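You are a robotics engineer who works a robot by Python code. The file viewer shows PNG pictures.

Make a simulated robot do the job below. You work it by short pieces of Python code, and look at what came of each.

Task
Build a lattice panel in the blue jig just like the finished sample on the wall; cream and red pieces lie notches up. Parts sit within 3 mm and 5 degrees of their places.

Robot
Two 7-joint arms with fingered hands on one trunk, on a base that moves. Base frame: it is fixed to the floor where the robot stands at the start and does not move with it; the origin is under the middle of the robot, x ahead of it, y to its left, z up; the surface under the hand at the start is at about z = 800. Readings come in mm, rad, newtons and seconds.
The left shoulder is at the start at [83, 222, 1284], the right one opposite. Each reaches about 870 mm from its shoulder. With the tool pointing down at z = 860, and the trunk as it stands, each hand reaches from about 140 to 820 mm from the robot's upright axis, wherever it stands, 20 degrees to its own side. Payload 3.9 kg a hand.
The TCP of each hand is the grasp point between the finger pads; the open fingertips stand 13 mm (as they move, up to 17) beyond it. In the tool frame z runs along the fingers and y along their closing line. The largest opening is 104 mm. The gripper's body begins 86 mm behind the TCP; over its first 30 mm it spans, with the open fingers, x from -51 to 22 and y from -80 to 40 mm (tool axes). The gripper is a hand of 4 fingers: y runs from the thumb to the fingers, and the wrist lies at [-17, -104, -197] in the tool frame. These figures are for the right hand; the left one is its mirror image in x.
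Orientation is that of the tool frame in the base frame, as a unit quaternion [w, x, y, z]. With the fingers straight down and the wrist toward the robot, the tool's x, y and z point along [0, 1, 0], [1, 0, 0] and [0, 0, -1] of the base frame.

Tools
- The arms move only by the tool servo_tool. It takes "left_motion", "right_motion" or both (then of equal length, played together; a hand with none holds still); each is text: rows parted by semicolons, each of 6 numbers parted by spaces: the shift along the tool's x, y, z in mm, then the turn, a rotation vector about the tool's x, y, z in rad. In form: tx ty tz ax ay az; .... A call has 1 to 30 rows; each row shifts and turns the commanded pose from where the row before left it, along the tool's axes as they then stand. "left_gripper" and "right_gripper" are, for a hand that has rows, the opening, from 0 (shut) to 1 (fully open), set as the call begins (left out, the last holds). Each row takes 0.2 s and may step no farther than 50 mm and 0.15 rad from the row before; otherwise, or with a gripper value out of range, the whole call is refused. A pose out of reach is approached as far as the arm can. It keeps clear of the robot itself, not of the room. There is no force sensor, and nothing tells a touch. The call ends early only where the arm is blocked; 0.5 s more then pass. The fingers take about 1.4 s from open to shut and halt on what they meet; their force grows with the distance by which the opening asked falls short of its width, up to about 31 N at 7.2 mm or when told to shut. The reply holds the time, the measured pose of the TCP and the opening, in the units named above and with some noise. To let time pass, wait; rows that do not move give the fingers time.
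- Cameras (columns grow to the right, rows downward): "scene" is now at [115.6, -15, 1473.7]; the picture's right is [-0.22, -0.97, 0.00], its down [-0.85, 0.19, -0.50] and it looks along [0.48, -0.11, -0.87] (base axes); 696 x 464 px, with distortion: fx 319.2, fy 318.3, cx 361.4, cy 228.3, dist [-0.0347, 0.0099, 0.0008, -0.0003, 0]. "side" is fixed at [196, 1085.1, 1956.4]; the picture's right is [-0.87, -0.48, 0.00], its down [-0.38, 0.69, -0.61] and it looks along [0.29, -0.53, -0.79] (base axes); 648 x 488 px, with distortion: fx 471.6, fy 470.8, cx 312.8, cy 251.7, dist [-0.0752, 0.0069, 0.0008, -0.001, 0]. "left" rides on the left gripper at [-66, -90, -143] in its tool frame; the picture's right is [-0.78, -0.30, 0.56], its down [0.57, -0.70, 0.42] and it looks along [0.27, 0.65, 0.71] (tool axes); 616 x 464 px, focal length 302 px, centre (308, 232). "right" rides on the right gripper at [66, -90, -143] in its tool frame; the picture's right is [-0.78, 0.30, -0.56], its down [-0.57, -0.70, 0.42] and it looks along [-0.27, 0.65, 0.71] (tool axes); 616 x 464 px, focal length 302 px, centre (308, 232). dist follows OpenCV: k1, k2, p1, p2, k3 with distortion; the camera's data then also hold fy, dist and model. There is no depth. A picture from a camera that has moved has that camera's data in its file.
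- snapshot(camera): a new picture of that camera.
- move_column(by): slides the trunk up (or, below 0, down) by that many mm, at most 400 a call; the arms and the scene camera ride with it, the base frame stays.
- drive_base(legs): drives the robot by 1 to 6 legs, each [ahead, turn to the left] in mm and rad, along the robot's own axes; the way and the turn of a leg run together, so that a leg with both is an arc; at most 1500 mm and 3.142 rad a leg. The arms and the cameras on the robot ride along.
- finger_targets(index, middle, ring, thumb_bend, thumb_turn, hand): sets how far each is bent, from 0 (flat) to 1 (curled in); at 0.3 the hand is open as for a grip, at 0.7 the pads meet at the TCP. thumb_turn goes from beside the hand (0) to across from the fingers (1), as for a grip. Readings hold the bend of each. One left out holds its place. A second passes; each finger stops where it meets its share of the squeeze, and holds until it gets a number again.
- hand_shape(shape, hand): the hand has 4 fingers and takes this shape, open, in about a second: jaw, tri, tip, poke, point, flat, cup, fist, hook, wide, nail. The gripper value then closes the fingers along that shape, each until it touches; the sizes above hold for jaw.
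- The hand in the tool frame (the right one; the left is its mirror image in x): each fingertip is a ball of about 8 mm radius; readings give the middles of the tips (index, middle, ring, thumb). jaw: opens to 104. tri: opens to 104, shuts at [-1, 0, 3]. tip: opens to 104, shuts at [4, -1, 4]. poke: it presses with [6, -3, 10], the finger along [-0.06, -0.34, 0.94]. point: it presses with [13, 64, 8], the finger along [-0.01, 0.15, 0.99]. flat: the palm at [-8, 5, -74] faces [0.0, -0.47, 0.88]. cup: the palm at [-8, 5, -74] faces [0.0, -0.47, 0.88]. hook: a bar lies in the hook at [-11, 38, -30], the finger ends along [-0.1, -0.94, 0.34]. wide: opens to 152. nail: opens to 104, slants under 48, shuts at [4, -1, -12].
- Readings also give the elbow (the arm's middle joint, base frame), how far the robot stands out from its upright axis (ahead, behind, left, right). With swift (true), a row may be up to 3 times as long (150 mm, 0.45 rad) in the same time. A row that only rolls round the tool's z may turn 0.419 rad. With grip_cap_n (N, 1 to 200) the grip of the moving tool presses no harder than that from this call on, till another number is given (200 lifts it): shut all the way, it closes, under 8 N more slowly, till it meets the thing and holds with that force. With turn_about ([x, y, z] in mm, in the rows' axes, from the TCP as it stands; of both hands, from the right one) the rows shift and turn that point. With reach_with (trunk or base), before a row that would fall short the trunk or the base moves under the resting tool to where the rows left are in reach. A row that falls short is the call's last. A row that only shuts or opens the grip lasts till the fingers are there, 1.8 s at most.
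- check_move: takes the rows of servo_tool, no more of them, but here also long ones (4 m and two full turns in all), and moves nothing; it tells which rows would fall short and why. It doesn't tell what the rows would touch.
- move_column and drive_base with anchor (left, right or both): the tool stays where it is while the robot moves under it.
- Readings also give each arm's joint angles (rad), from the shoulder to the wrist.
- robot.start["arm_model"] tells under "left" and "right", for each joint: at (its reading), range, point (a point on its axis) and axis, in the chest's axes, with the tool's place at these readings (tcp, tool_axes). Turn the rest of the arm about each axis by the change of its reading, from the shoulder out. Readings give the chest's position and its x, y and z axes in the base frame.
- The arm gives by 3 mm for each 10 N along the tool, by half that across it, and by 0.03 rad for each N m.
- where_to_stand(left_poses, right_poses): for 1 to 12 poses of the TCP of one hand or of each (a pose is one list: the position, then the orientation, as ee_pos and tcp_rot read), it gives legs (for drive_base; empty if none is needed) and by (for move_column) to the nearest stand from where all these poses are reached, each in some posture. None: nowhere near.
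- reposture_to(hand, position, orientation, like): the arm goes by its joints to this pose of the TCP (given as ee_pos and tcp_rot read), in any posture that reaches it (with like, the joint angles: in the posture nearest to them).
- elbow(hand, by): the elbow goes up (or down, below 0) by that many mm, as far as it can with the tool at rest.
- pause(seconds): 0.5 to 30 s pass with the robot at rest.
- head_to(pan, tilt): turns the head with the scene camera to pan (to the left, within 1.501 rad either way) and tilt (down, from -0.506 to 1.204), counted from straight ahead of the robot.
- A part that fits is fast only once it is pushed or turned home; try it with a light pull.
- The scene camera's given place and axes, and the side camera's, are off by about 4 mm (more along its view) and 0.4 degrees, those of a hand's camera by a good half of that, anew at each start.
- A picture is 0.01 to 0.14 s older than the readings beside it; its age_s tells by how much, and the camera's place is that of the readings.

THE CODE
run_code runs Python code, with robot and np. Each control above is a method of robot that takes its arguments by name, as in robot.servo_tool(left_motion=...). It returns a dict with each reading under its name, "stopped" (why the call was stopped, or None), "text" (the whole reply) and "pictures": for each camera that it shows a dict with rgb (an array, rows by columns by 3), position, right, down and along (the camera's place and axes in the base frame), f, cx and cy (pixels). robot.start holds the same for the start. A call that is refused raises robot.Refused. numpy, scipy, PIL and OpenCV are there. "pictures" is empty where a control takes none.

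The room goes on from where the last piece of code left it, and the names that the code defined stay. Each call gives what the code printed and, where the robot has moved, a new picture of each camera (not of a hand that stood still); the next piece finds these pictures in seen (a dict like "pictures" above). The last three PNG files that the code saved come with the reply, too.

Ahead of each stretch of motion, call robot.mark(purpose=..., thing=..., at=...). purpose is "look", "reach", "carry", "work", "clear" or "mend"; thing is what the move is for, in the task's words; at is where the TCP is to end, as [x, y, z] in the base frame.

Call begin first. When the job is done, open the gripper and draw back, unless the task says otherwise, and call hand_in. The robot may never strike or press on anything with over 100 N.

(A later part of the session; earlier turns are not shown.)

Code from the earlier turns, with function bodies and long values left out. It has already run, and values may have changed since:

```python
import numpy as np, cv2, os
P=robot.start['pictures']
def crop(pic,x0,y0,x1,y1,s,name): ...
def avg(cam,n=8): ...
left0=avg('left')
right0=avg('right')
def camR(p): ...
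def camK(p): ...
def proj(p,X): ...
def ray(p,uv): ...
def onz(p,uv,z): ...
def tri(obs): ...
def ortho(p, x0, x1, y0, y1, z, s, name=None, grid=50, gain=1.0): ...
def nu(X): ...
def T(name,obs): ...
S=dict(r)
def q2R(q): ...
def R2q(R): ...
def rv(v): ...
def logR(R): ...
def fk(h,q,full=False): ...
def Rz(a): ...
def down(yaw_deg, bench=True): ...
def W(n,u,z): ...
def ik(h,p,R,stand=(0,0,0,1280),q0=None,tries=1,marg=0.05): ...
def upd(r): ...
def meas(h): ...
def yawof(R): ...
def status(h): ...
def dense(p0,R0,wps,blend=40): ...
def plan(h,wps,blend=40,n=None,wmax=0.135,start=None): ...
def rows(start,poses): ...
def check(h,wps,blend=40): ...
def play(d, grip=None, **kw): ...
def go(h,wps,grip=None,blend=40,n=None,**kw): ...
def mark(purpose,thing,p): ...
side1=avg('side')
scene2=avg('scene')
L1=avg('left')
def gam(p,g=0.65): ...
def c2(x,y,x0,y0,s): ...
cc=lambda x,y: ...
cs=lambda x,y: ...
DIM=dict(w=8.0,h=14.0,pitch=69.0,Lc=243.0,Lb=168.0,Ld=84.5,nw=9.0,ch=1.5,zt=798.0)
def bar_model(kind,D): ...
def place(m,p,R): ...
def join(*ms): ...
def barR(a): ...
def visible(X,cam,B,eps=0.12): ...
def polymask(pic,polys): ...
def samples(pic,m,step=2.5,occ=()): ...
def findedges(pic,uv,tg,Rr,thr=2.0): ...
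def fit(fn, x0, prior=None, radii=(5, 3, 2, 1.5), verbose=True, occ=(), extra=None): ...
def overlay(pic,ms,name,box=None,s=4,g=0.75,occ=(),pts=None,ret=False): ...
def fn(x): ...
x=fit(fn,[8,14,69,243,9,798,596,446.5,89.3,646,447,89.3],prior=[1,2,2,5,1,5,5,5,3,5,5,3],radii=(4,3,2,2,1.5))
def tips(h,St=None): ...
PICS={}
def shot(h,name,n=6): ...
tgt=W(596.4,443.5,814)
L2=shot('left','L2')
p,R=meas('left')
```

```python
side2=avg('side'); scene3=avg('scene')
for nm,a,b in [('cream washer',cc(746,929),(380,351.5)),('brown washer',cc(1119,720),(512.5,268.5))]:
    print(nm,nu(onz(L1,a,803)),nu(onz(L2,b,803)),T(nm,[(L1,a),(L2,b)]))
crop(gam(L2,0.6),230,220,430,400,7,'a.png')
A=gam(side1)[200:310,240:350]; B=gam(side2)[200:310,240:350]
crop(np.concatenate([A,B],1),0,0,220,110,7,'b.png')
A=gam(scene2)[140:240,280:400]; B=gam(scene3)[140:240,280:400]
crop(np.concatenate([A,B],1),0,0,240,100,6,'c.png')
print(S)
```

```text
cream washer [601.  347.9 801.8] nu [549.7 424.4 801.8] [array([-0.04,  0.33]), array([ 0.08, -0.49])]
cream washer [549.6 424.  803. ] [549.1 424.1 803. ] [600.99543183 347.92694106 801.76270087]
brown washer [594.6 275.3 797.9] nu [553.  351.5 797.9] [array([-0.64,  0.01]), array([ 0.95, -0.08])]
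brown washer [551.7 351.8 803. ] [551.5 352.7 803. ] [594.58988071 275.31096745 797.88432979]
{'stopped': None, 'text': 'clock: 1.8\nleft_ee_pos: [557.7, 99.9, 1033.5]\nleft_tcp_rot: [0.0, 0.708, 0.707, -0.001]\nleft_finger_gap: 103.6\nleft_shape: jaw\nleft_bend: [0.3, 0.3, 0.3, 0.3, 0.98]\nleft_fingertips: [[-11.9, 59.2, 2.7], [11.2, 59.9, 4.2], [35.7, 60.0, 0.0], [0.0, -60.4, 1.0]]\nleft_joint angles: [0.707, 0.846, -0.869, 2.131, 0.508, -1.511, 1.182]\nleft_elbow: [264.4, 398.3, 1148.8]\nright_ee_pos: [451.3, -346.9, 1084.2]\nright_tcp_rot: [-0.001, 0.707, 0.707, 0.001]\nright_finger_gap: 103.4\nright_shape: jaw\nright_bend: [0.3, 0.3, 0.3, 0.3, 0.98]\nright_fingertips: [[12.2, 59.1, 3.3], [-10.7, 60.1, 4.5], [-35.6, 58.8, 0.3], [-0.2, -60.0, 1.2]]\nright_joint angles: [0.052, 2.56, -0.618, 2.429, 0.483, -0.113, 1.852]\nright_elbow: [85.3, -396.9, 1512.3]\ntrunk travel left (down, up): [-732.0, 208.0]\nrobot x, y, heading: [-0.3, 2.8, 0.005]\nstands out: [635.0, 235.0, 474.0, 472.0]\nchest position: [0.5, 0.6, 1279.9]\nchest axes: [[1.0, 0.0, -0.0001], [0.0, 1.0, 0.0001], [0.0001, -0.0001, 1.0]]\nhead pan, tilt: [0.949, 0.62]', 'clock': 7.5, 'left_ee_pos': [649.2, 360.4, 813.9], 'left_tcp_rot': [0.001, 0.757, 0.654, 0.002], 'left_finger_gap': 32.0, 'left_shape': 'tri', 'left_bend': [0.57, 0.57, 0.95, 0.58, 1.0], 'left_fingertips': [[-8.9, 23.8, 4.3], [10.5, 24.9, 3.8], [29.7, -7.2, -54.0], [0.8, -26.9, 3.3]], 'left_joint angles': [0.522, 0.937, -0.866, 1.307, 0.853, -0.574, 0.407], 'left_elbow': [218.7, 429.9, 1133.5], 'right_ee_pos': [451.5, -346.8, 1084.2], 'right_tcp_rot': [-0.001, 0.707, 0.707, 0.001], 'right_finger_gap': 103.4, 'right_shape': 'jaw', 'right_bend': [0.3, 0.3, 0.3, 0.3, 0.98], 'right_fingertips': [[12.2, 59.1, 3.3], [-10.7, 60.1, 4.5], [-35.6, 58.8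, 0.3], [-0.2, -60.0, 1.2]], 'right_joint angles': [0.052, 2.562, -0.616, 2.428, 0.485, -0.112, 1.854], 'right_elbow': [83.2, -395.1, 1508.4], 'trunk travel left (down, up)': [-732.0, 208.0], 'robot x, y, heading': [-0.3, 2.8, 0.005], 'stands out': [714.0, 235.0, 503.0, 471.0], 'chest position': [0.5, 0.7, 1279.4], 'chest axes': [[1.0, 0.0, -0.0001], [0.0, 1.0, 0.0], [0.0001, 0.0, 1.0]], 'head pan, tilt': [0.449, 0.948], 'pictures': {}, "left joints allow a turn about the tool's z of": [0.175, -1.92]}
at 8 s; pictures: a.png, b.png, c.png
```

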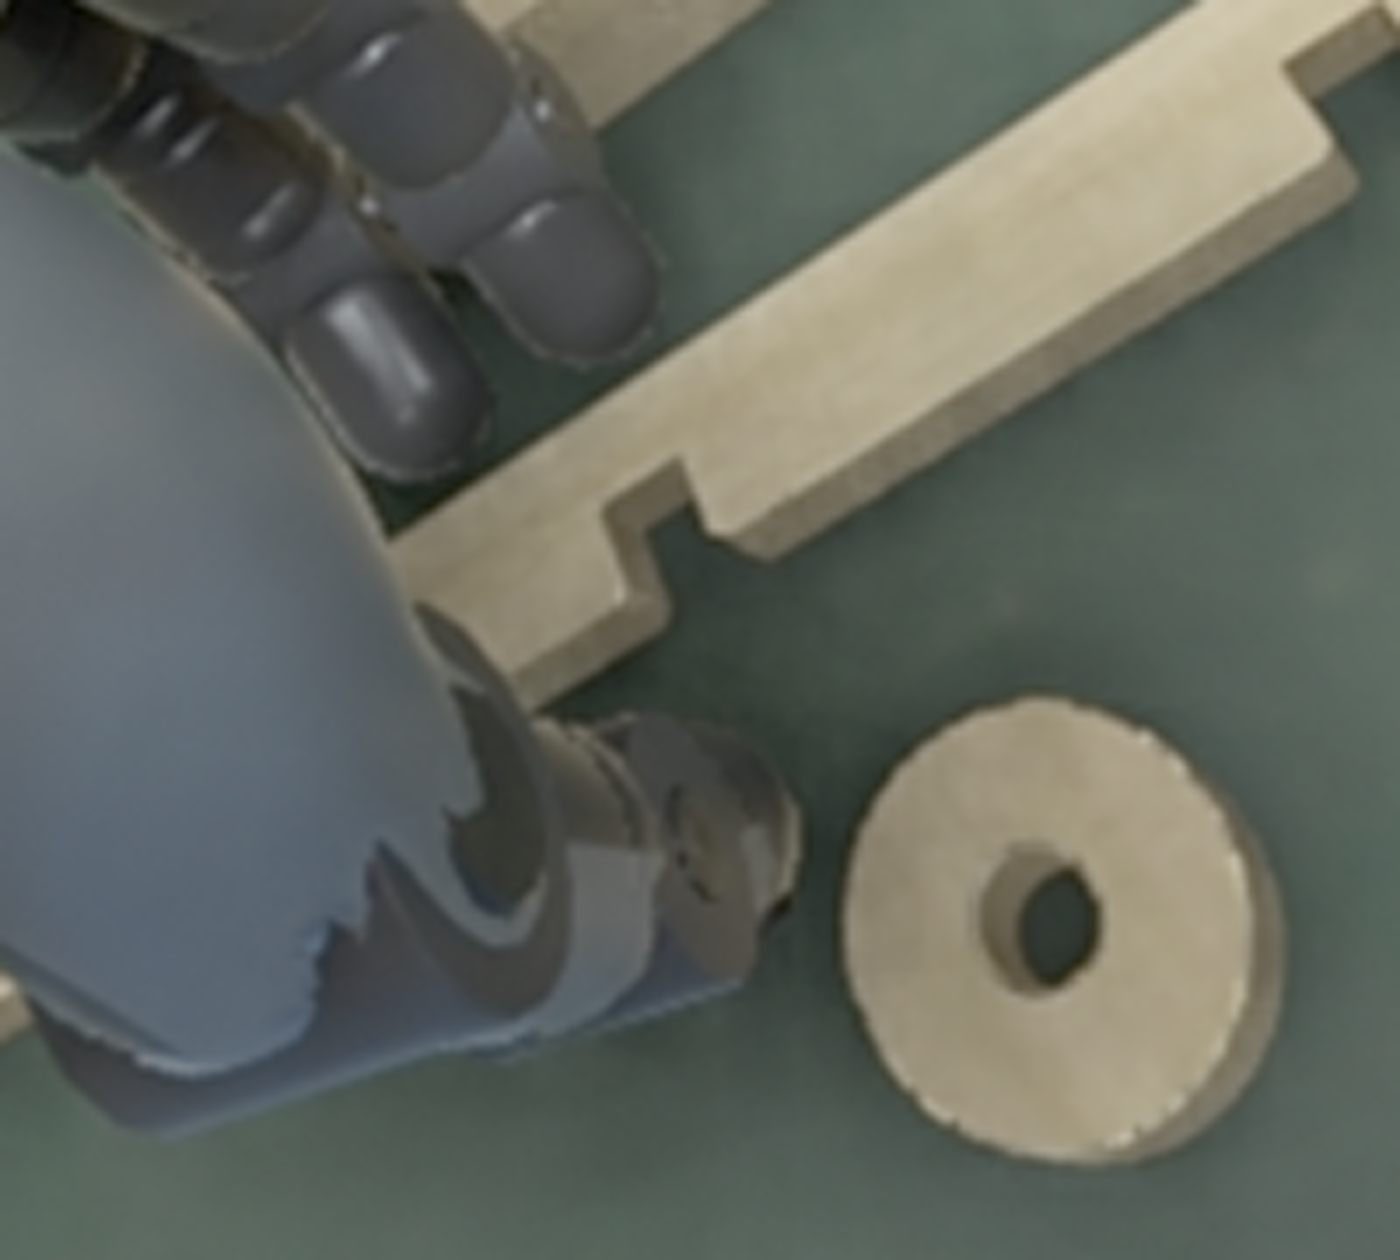

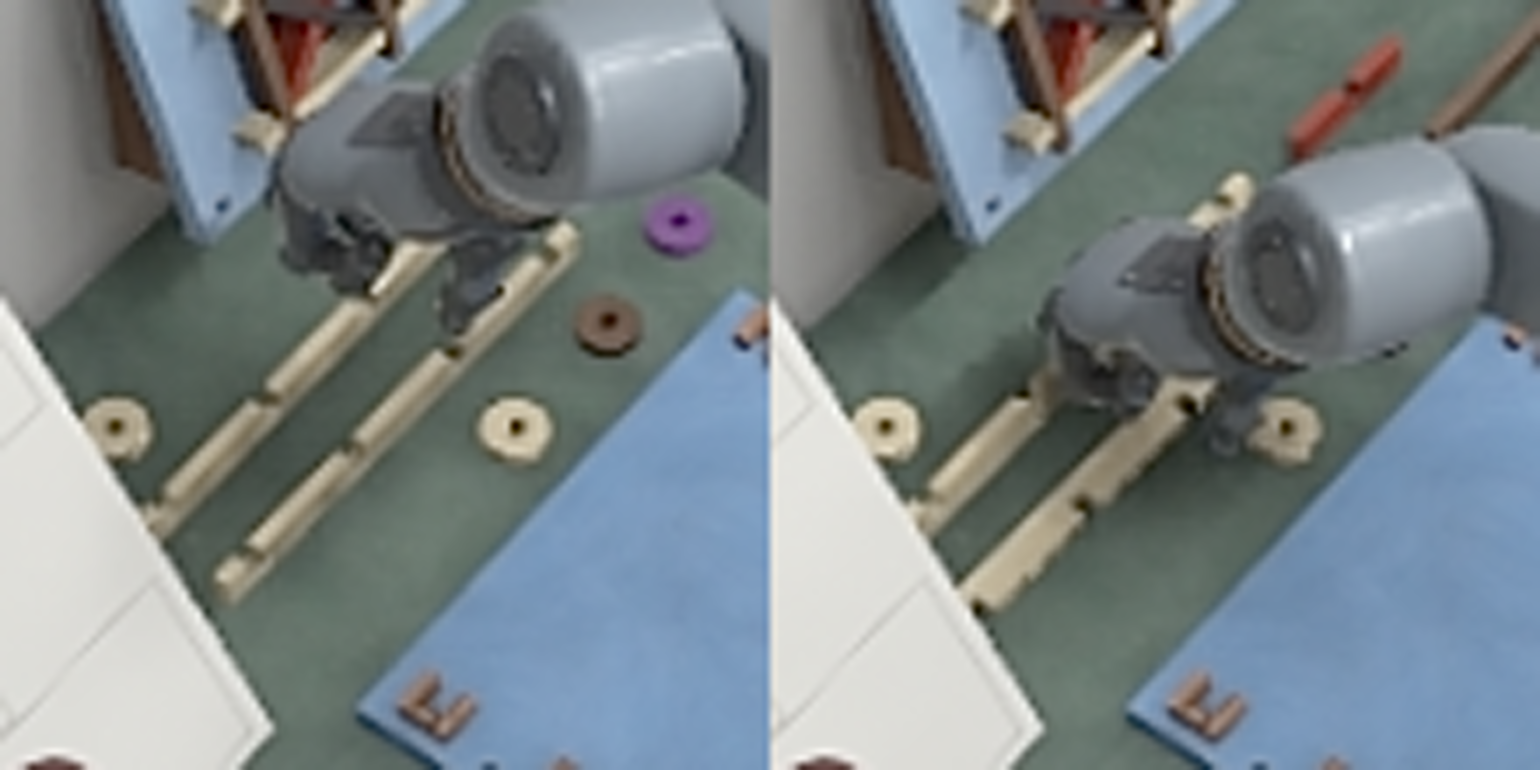

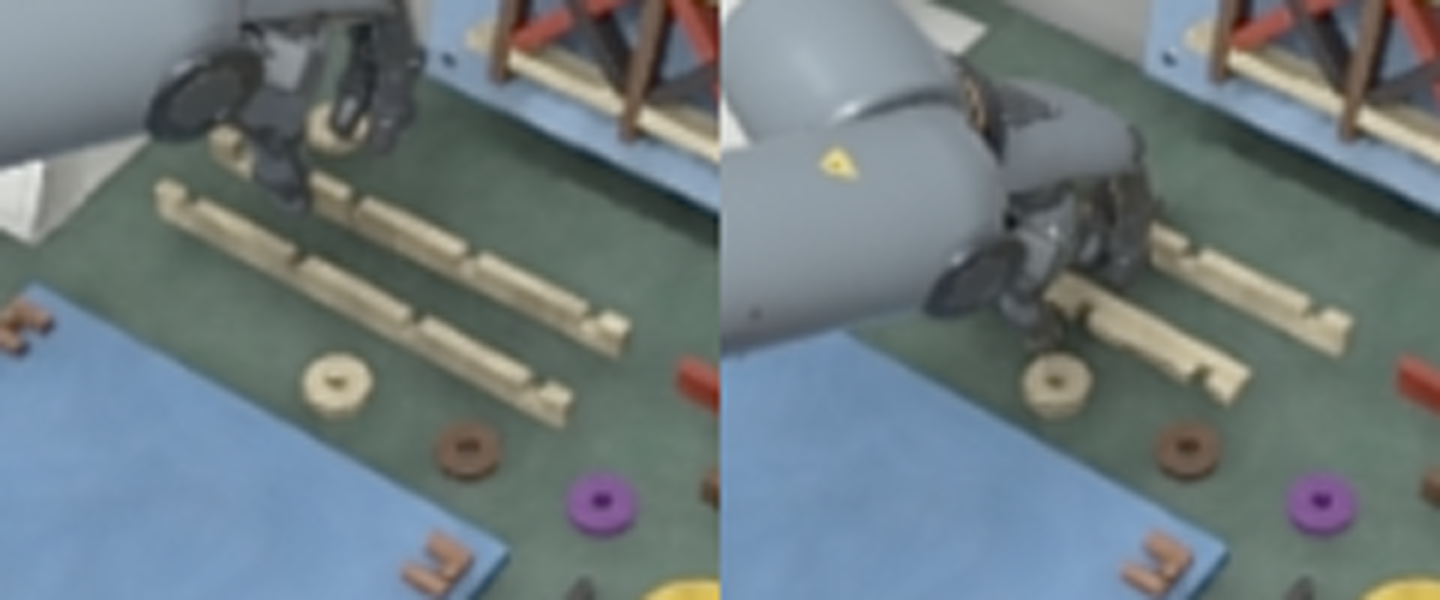

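```python
st=(W(590,445,905),down(0))
ps=plan('left',[(W(596.4,443.5,850),down(-0.9),35),(tgt,down(-0.9),15)],blend=15,start=st)
for p_,R_ in ps: print(nu(p_),round(yawof(R_),2))
print(rows(st,ps))
polymask(L2,[[(0,268),(120,190),(210,162),(285,195),(328,260),(300,292),(288,300),(300,320),(340,318),(347,345),(335,365),(245,385),(180,325),(70,464),(0,464)],[(100,380),(160,380),(160,464),(100,464)]])
def pose6(x,base=np.eye(3)): # n,u,z,yaw,roll,pitch
    return W(*x[:3]), barR(x[3])@rv([0,np.radians(x[5]),0])@rv([np.radians(x[4]),0,0])
mc=bar_model('cream',DIM)
xb=fit(lambda x:[(L2,place(mc,*pose6(x)))],[643,447,797,90.4,0,0],prior=[5,5,5,3,3,3],radii=(4,3,2,1.5))
for nm,pt in [('R far',(440,195)),('R near',(460,217)),('L far',(159,382)),('L near',(159,407))]: print(nm,nu(onz(L2,pt,805)))
print(os.listdir('pics')[-10:]); print(open('now.json').read()[:600])
```

```text
[591.9 444.5 888.3] -0.27
[595.6 443.7 855.8] -0.78
[596.4 443.5 835.7] -0.9
[596.4 443.5 821.2] -0.9
[596.4 443.5 814. ] -0.9
-0.456 1.947 16.730 0.00000 0.00000 0.00478; -0.829 3.616 32.431 0.00000 0.00000 0.00887; -0.185 0.842 20.177 0.00000 0.00000 0.00206; -0.000 0.002 14.442 0.00000 0.00000 0.00000; 0.000 0.000 7.221 0.00000 0.00000 0.00000
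fit n [211] rms 0.57 x [642.86, 447.63, 797.0, 90.12, 5.06, -0.08] sd [0.12, 0.06, 0.15, 0.08, 0.22, 0.1]
R far [603.5 353.5 805. ]
R near [585.6 354.  805. ]
L far [609.8 593.6 805. ]
L near [591.7 593.1 805. ]
['061_scene.png', '001_scene.json', '000_right.json', '043_scene.png', '000_side.png', '077_left.json', '031_right.json', '012_scene.json', '085_scene.json', '084_left.png']
{"scene": "pics/085_scene", "right": "pics/085_right", "left": "pics/085_left", "side": "pics/085_side"}
at 8 s; pictures: none, as the robot has not moved
```

```python
for k in ('L0','L1','L2'):
    pic=PICS[k]; St=pic['S']; pf,Rf=fk('left',St['left_joint angles']); C=np.array(St['chest axes']).T
    pf=C@pf+St['chest position']; Rf=C@Rf
    p=np.array(St['left_ee_pos']);R=q2R(St['left_tcp_rot'])
    print(k,'vsFK',np.round(Rf.T@(pic['position']-pf),2),np.round(np.degrees(logR(camR(pic)@Rf@(camR(L1)@q2R(L1['S']['left_tcp_rot'])).T)),2),'vsTCP',np.round(R.T@(pic['position']-p),2),np.round(np.degrees(logR(camR(pic)@R@(camR(L1)@q2R(L1['S']['left_tcp_rot'])).T)),2))
def lying(n,u,zt,a,D): return W(n,u,zt+D['w']/2), barR(a)@rv([-np.pi/2,0,0])
def fn2(x):
    D=dict(DIM); D.update(w=x[0],h=x[1],pitch=x[2],Lc=x[3],nw=x[4]); m=bar_model('cream',D)
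    return [(L2,place(m,*lying(x[5],x[6],797,x[7],D)))]
print(nu(barR(88.5)@rv([-np.pi/2,0,0])@[0,0,1]))
x2=fit(fn2,[8,18,68,240,8.6,606.6,473.6,88.5],prior=[1,1,2,5,1,5,5,3],radii=(3,2,1.5,1.5))
overlay(L2,fn2(x2)[0][1],'a.png',s=4.5)
```

```text
L0 vsFK [ -68.42  -90.69 -143.04] [-0.12  0.02  0.  ] vsTCP [ -68.23  -90.71 -142.58] [-0.05  0.12  0.07]
L1 vsFK [ -66.7   -90.78 -142.76] [0.01 0.08 0.03] vsTCP [ -66.45  -90.39 -144.03] [0. 0. 0.]
L2 vsFK [ -66.68  -91.6  -140.78] [ 0.   -0.04  0.01] vsTCP [ -65.75  -91.61 -141.49] [-0.01  0.03 -0.  ]
[-1.  0.  0.]
fit n [325] rms 0.36 x [7.35, 18.33, 68.54, 241.72, 9.04, 607.19, 474.1, 88.62] sd [0.06, 0.04, 0.05, 0.17, 0.08, 0.05, 0.06, 0.01]
overlay box (136, 170, 487, 433) scale 4.0
at 8 s; pictures: a.png
```

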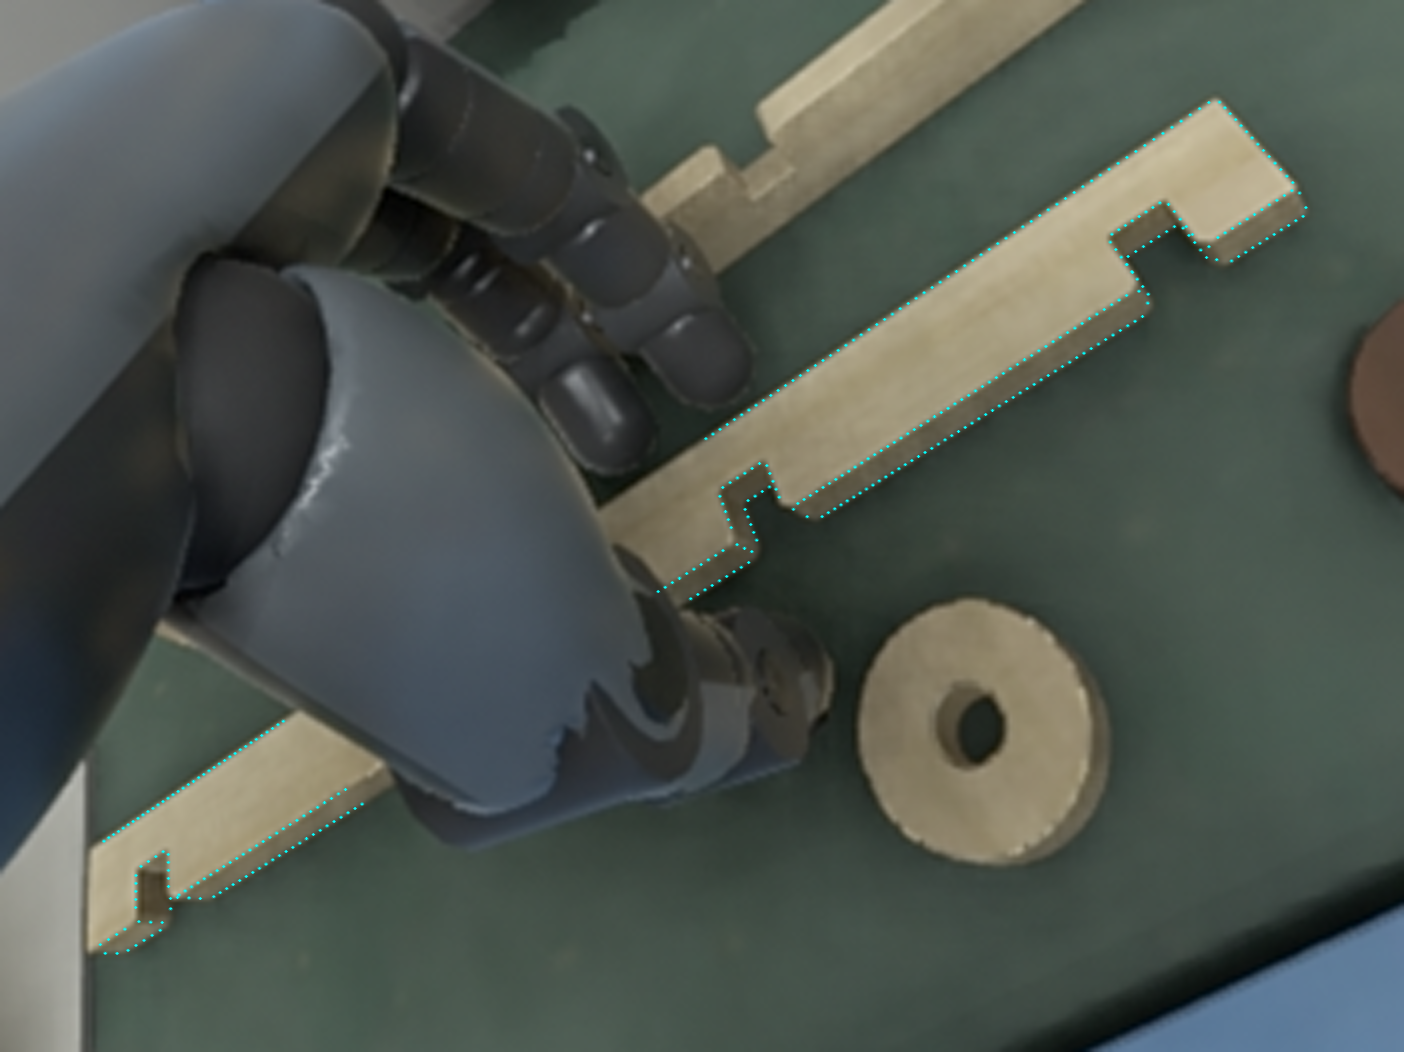

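```python
def shifted(pic,d=(0,0,0),w=None):
    q={k:v for k,v in pic.items()}; q['src']=pic.get('src',pic); q['position']=pic['position']+np.asarray(d,float)
    if w is not None:
        R=rv(w)@camR(pic).T; q['right'],q['down'],q['along']=R.T
    return q
def fn3(x):
    D=dict(DIM); D.update(w=x[0],h=x[1],pitch=x[2],Lc=x[3],nw=x[4],Ld=x[5]); m=bar_model('cream',D); zt=x[6]
    A0=place(m,W(x[7],x[8],zt),barR(x[9])); B=place(m,W(x[10],x[11],zt),barR(x[12])); A1=place(m,*lying(x[13],x[14],zt,x[15],D))
    Rd=place(bar_model('red',D),W(x[16],x[17],zt),barR(x[18]))
    return [(L1,join(A0,B,Rd)),(left0,join(A0,B,Rd)),(shifted(L2,W(*x[19:22])),join(A1,B,Rd))]
a=onz(L1,cc(1047,158),815); print(nu(a))
x3=fit(fn3,[7.8,18,68.2,241,9,84,797,595,445.6,89.1,643,447,90.4,607,474,88.6,nu(a)[0],nu(a)[1]-42,90,0,0,0],prior=[1,1,2,5,1,3,5]+[5,5,3]*4+[3,3,3],radii=(4,3,2,1.5,1.5))
F=fn3(x3); overlay(F[0][0],F[0][1],'a.png',box=(400,80,616,300),s=5); overlay(F[2][0],F[2][1],'b.png',box=(380,0,616,250),s=5); overlay(F[1][0],F[1][1],'c.png',box=(290,260,400,330),s=10)
```

```text
[642.7 295.  815. ]
fit n [673, 169, 690] rms 0.80 x [7.95, 18.12, 68.53, 241.59, 9.12, 83.24, 796.41, 594.86, 445.65, 89.13, 643.06, 446.89, 90.51, 607.68, 472.89, 88.61, 640.34, 254.28, 88.84, 0.61, -1.19, -0.15] sd [0.03, 0.04, 0.1, 0.32, 0.06, 0.15, 0.25, 0.1, 0.13, 0.02, 0.14, 0.15, 0.03, 0.13, 0.19, 0.01, 0.14, 0.12, 0.07, 0.12, 0.1, 0.16]
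overlay box (400, 80, 616, 300) scale 5.0
overlay box (380, 0, 616, 250) scale 4.5
overlay box (290, 260, 400, 330) scale 10.0
at 8 s; pictures: a.png, b.png, c.png
```

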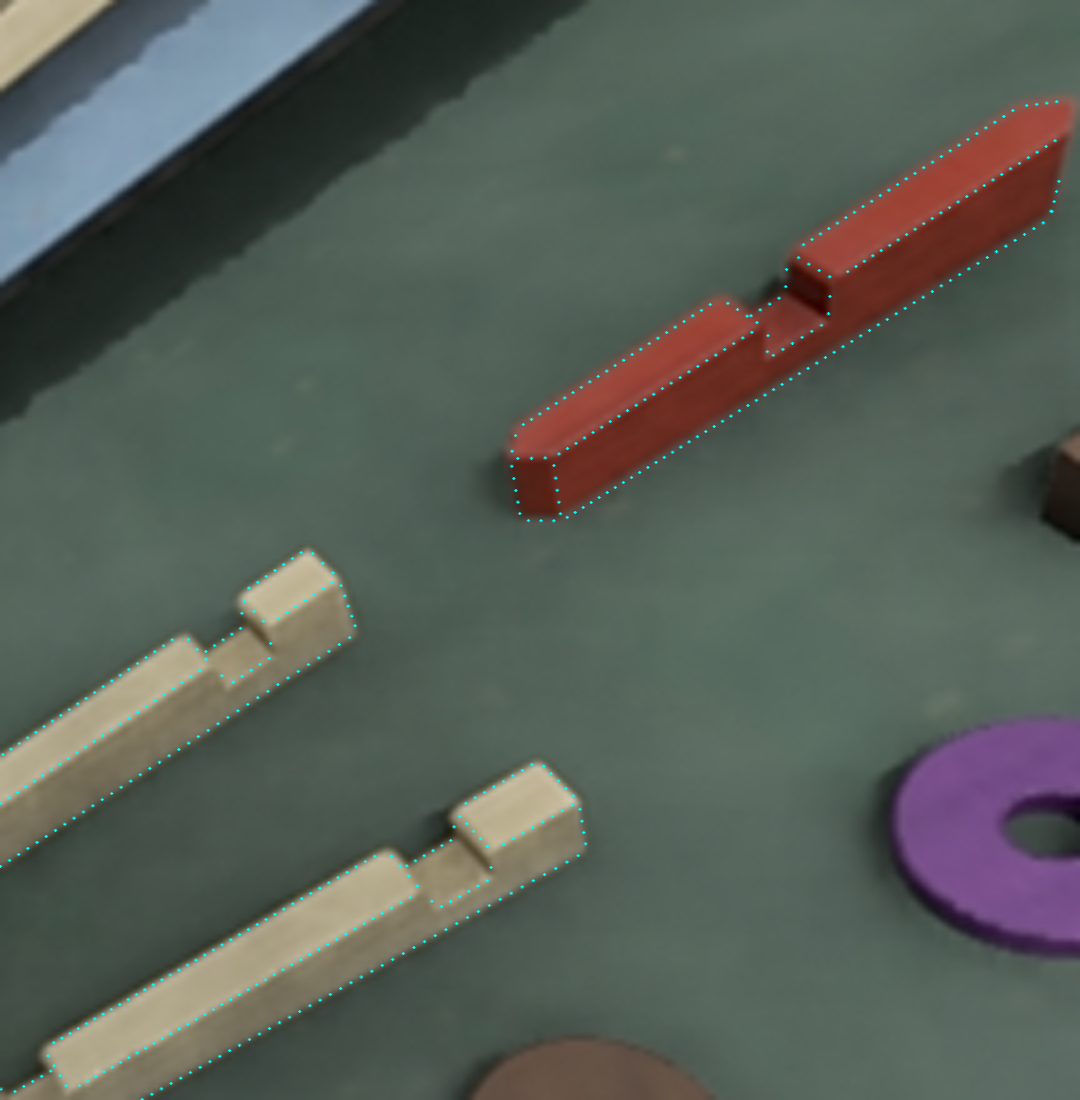

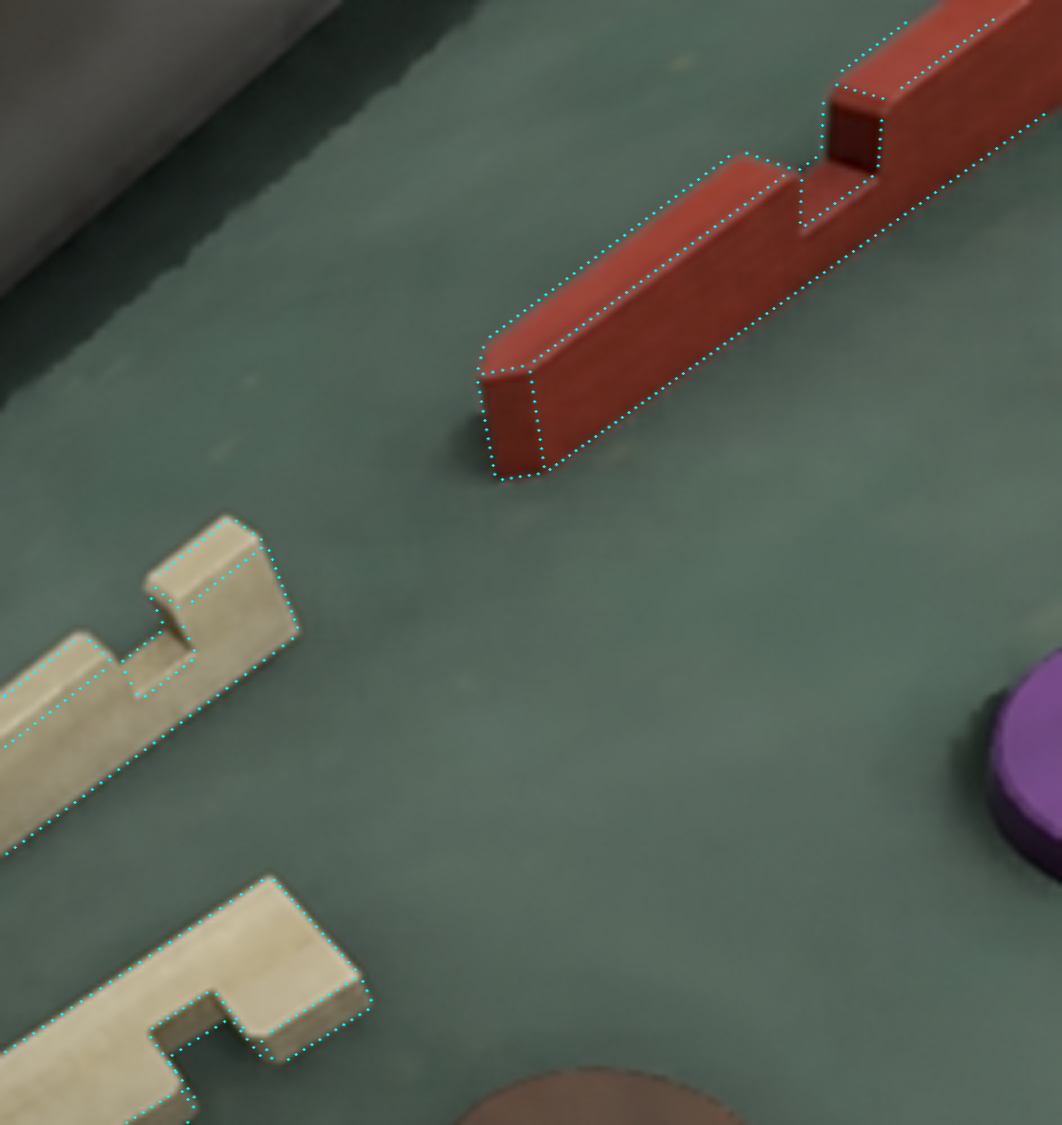

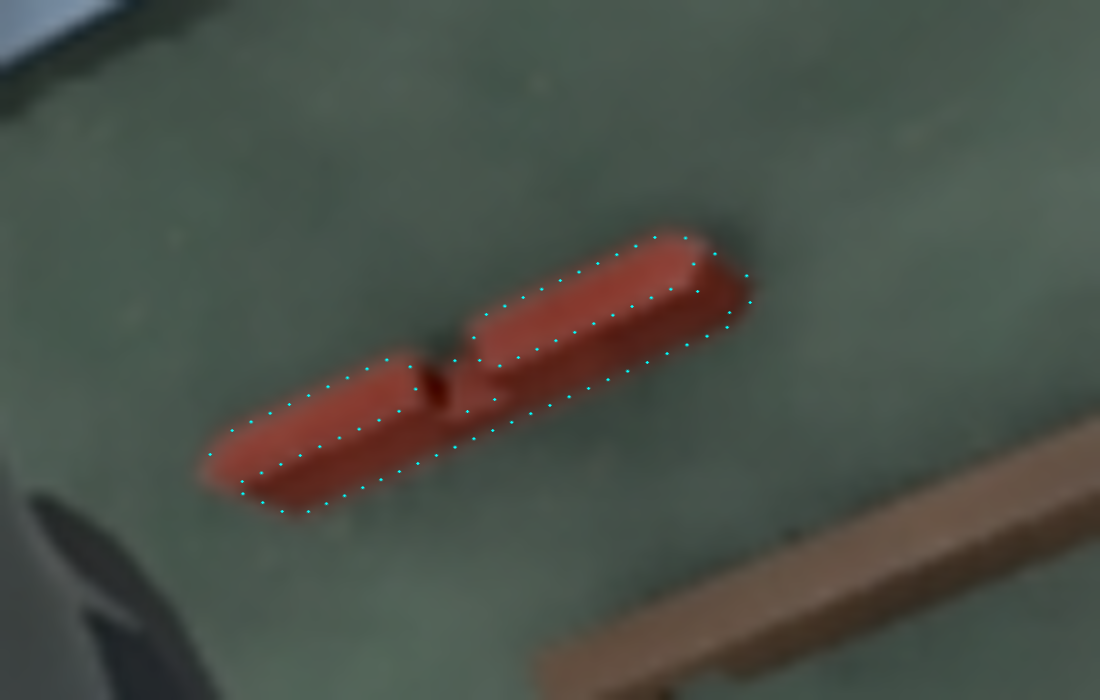

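```python
def toolR(pic): return q2R(pic['S'][pic['hand']+'_tcp_rot'])
def fn4(x):
    D=dict(DIM); D.update(w=x[0],h=x[1],pitch=x[2],Lc=x[3],nw=x[4],Ld=x[5]); m=bar_model('cream',D); zt=x[6]
    A0=place(m,W(x[7],x[8],zt),barR(x[9])); B=place(m,W(x[10],x[11],zt),barR(x[12])); A1=place(m,*lying(x[13],x[14],zt,x[15],D))
    Dr=dict(D); Dr['h']=x[25]
    Rd=place(bar_model('red',Dr),W(x[16],x[17],zt),barR(x[18])); w=np.radians(x[22:25])
    return [(shifted(L1,w=toolR(L1)@w),join(A0,B,Rd)),(shifted(left0,W(*x[26:29]),w=toolR(left0)@w),join(A0,B,Rd)),(shifted(L2,W(*x[19:22]),w=toolR(L2)@w),join(A1,B,Rd))]
x0=np.r_[x3,0,0,0,17.5,0,0,0]; x0[2]=68; x0[19:22]=0
x4=fit(fn4,x0,prior=[1,1,0.01,5,1,3,5]+[5,5,3]*4+[3,3,3]+[.4,.4,.4,2,3,3,3],radii=(3,2,1.5,1.5))
F=fn4(x4); overlay(F[2][0],F[2][1],'b.png',box=(280,0,616,320),s=4)
```

```text
fit n [674, 175, 679] rms 0.65 x [8.19, 18.05, 68.0, 241.06, 8.49, 84.54, 794.55, 591.01, 443.08, 89.34, 638.7, 444.58, 90.71, 603.63, 470.51, 88.97, 637.59, 251.21, 89.21, -0.9, -1.86, 0.54, 0.91, -0.52, -0.03, 17.62, 1.04, -0.26, 6.34] sd [0.03, 0.04, 0.01, 0.15, 0.06, 0.19, 0.31, 0.5, 0.55, 0.31, 0.55, 0.78, 0.31, 0.62, 0.6, 0.31, 0.82, 0.83, 0.31, 0.2, 0.1, 0.19, 0.09, 0.05, 0.31, 0.06, 1.55, 0.57, 0.69]
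overlay box (280, 0, 616, 320) scale 3.5
at 8 s; pictures: b.png
```

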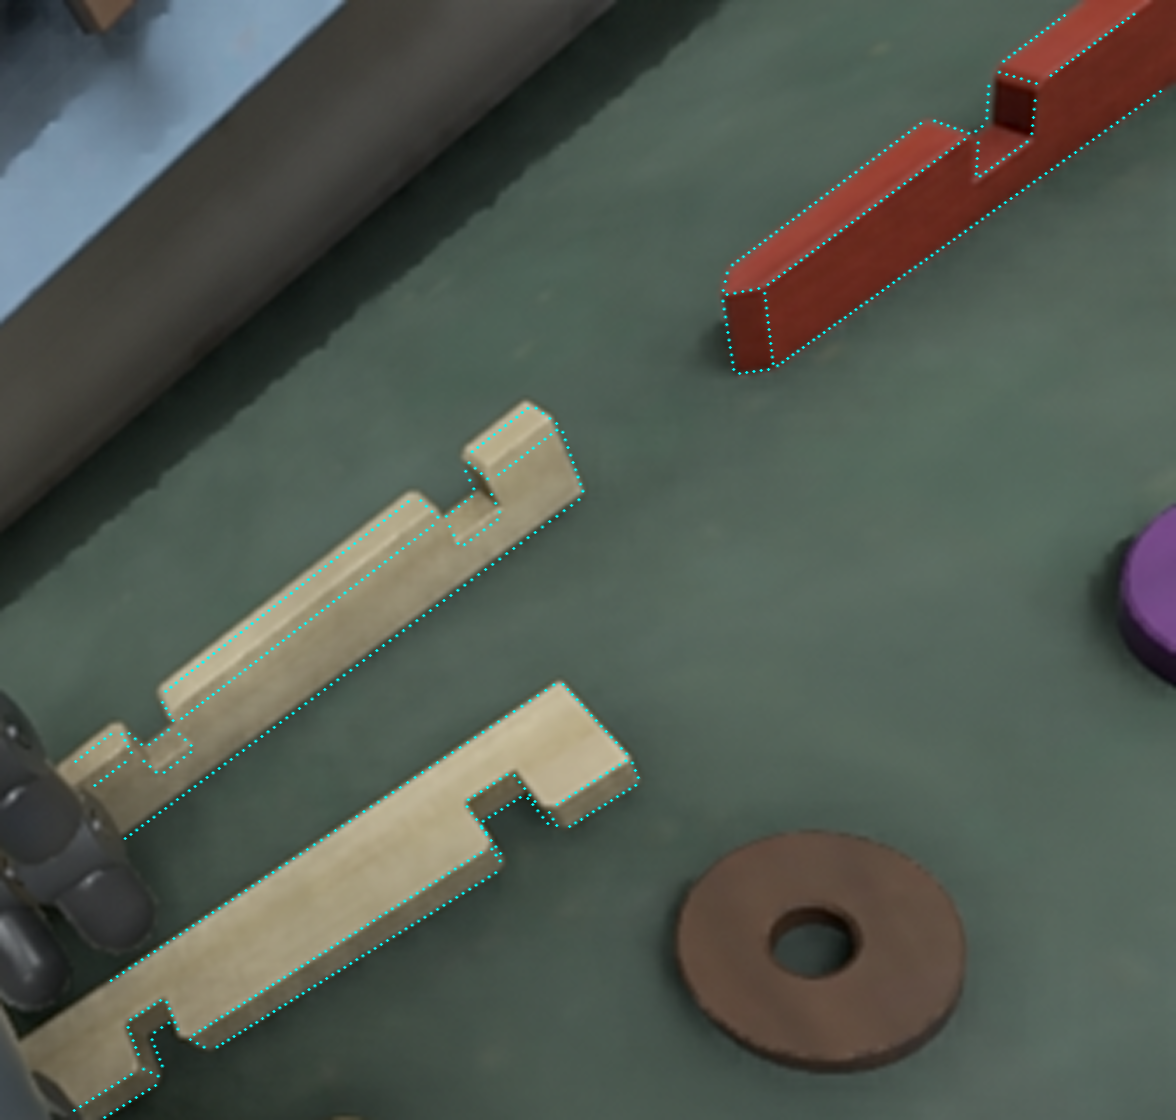

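```python
r=upd(robot.pause(seconds=0.5)); status('left')
L3=shot('left','L3'); L3['mask']=L2['mask']
p,R=meas('left'); print(R.T@(L3['position']-p))
d=np.abs(L3['f32']-L2['f32']).mean(2); print(d.mean(), (d>15).sum())
crop(np.clip(d*5,0,255).astype(np.uint8),0,0,616,464,2,'a.png')
mc=bar_model('cream',DIM)
xb=fit(lambda x:[(L3,place(mc,*pose6(x)))],[643,447,797,90.4,2,0],prior=[5,5,5,3,5,3],radii=(4,3,2,1.5))
overlay(L3,place(mc,*pose6(xb)),'b.png',s=7)
```

```text
left t 8.1 nu [595.8 443.2 814. ] yaw -0.75 err [-0.6 -0.3  0. ] rot [ 0.06 -0.25  0.15] gap 32.0 stopped None
   tips [[-8.9, 23.8, 4.3], [10.5, 24.9, 3.8], [29.7, -7.2, -54.0], [0.8, -26.9, 3.3]] q [0.52, 0.937, -0.864, 1.307, 0.852, -0.574, 0.408] elbow [ 159.9  455.  1133.5] chest [0.4, 0.7, 1279.4]
[ -65.73107407  -91.512986   -141.39204113]
0.90586865 1068
fit n [211] rms 0.54 x [643.03, 447.65, 796.92, 90.11, 4.98, -0.06] sd [0.12, 0.07, 0.15, 0.08, 0.22, 0.1]
overlay box (153, 90, 471, 357) scale 4.0
at 8 s; pictures: scene, side, a.png, b.png
```

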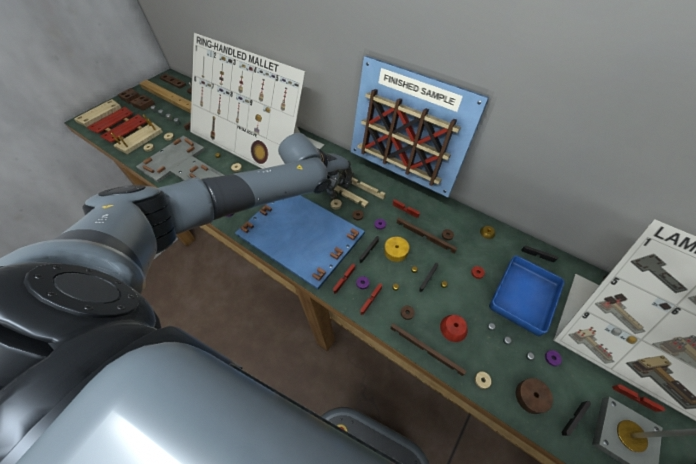

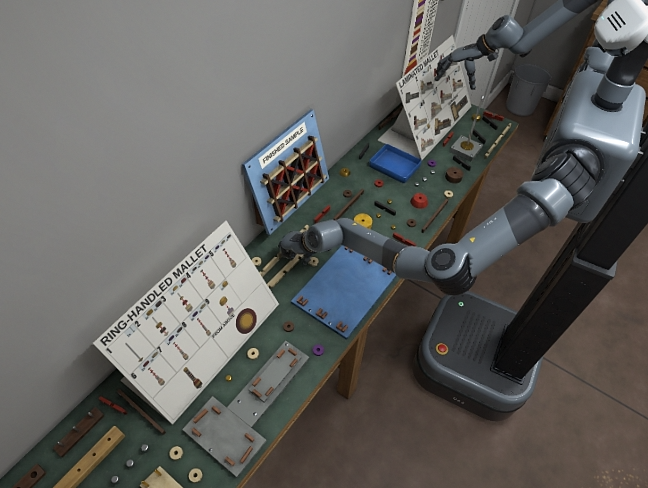

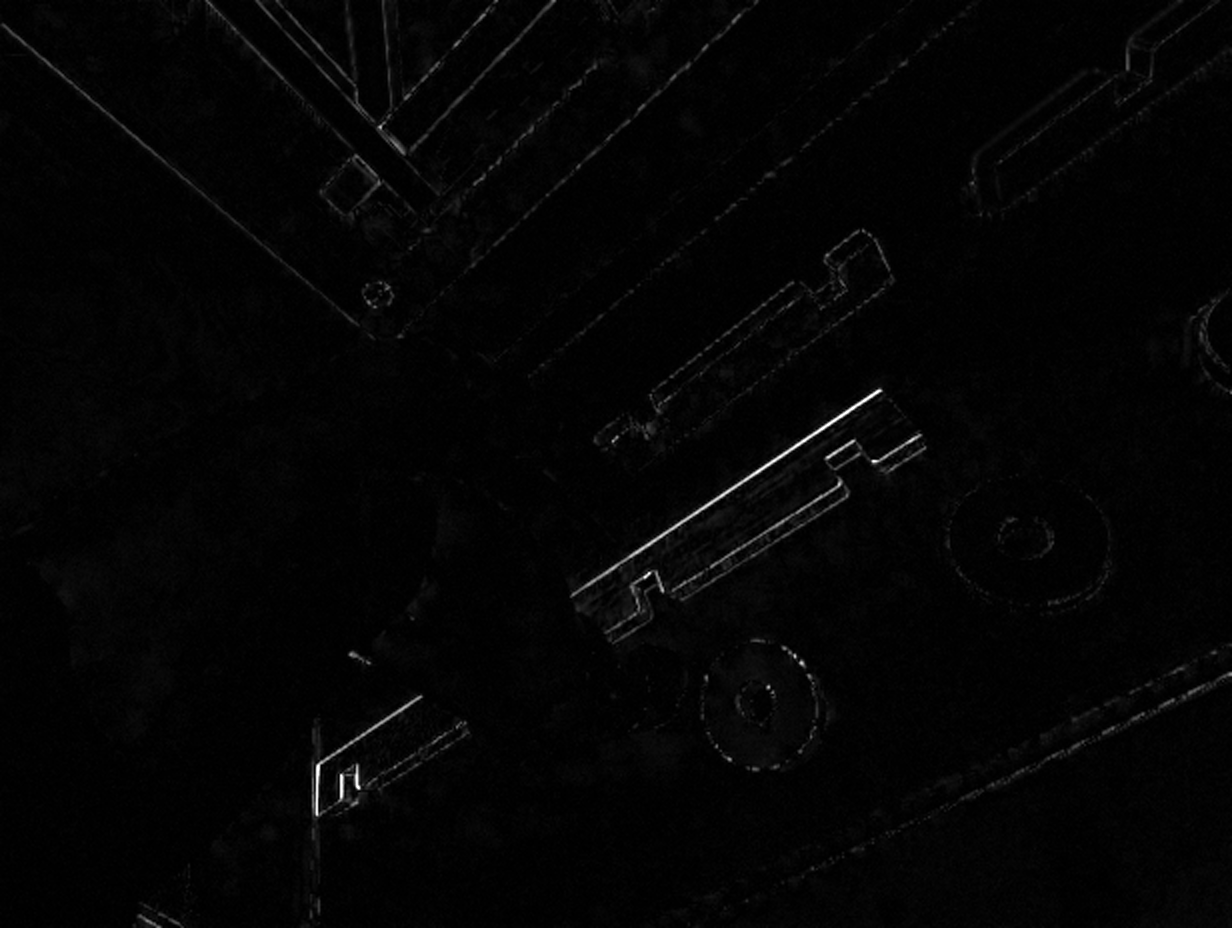

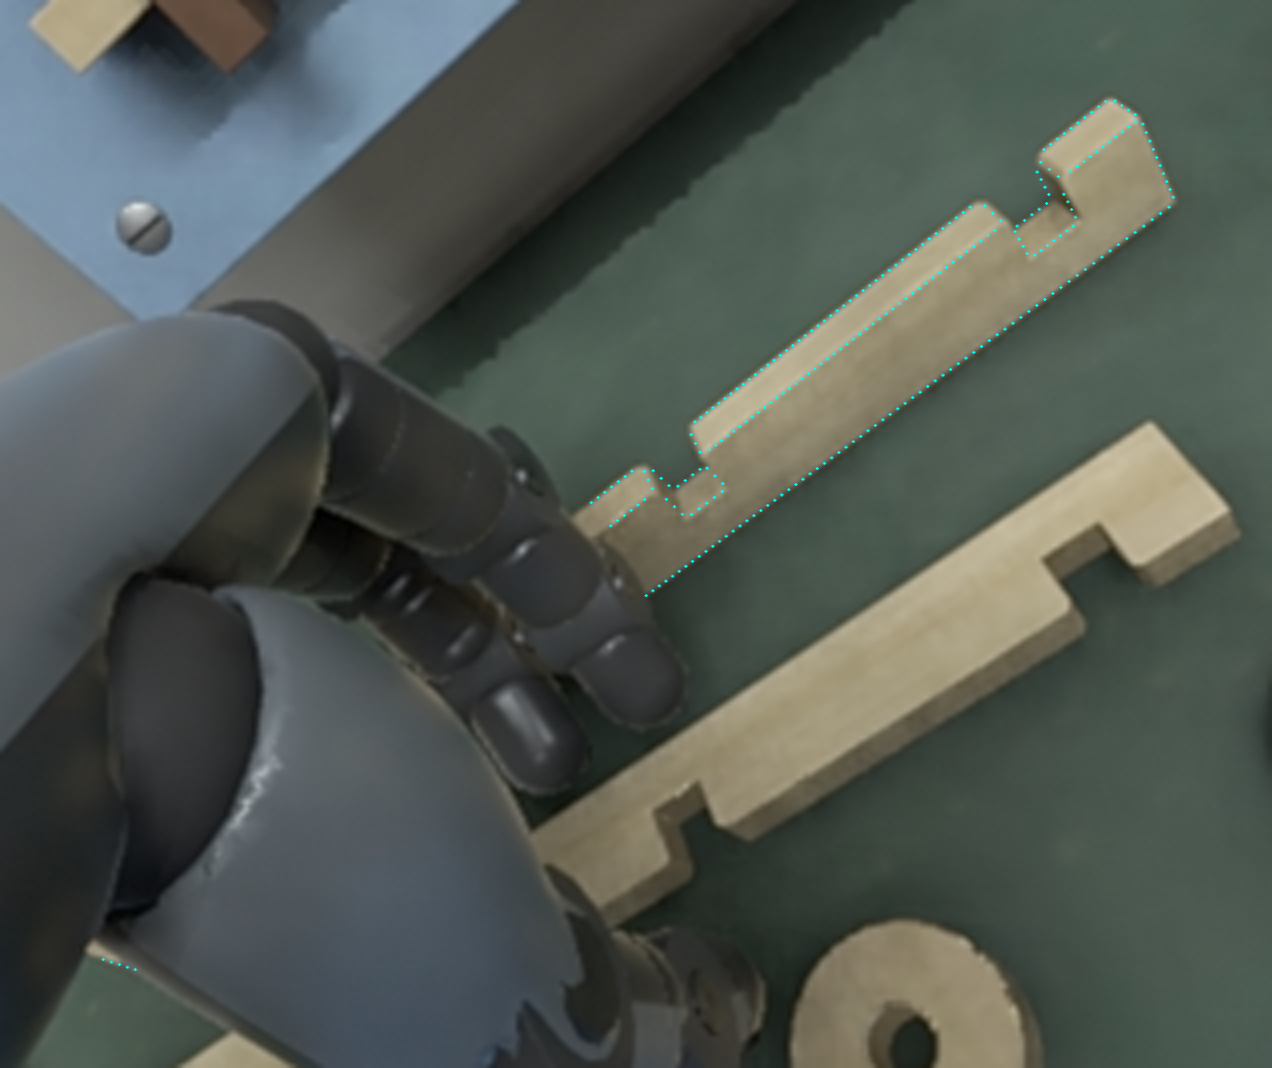

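```python
def tool_hit(pic,uv,xplane):
    St=pic['S'];h=pic['hand'];p=np.array(St[h+'_ee_pos']);R=toolR(pic)
    o=R.T@(pic['position']-p); v=R.T@ray(pic,uv)[0]; return np.round(o+v*(xplane-o[0])/v[0],1)
c_=lambda x,y:c2(x,y,230,220,7)
for nm,pt,xp in [('tip centre',c_(580,275),-8.9),('DIP side',c_(540,105),-16),('PIP side',c2(522,476,153,90,4),-17),('mid tip',c_(400,395),10.5),('mid DIP',c_(370,205),3.5)]:
    print(nm,tool_hit(L2,pt,xp),tool_hit(L2,pt,xp+2.5))
def fn5(x):
    D=dict(DIM); D.update(w=x[0],h=x[1],pitch=x[2],Lc=x[3],nw=x[4]); m=bar_model('cream',D)
    return [(L3,place(m,*lying(x[5],x[6],797,x[7],D)))]
x5=fit(fn5,[8,18,68,240,8.6,606.6,473.6,88.5],prior=[1,1,2,5,1,5,5,3],radii=(3,2,1.5,1.5))
side3=avg('side',10); crop(gam(side3,0.6),265,215,335,285,14,'a.png')
crop(gam(left0,0.5),200,140,340,280,8,'b.png')
```

```text
tip centre [-8.9 16.5  0.3] [-6.4 21.3  6.5]
DIP side [-16.   25.1 -11.3] [-13.5  31.   -4.8]
PIP side [-17.   32.5 -32.7] [-14.5  38.8 -27.2]
mid tip [10.5 15.3 -2.1] [13.  18.8  2.4]
mid DIP [ 3.5 29.1 -9.6] [ 6.  33.5 -4.9]
fit n [324] rms 0.36 x [7.42, 18.13, 68.16, 240.53, 9.04, 606.76, 473.66, 88.62] sd [0.06, 0.04, 0.05, 0.17, 0.08, 0.05, 0.06, 0.01]
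at 8 s; pictures: a.png, b.png
```

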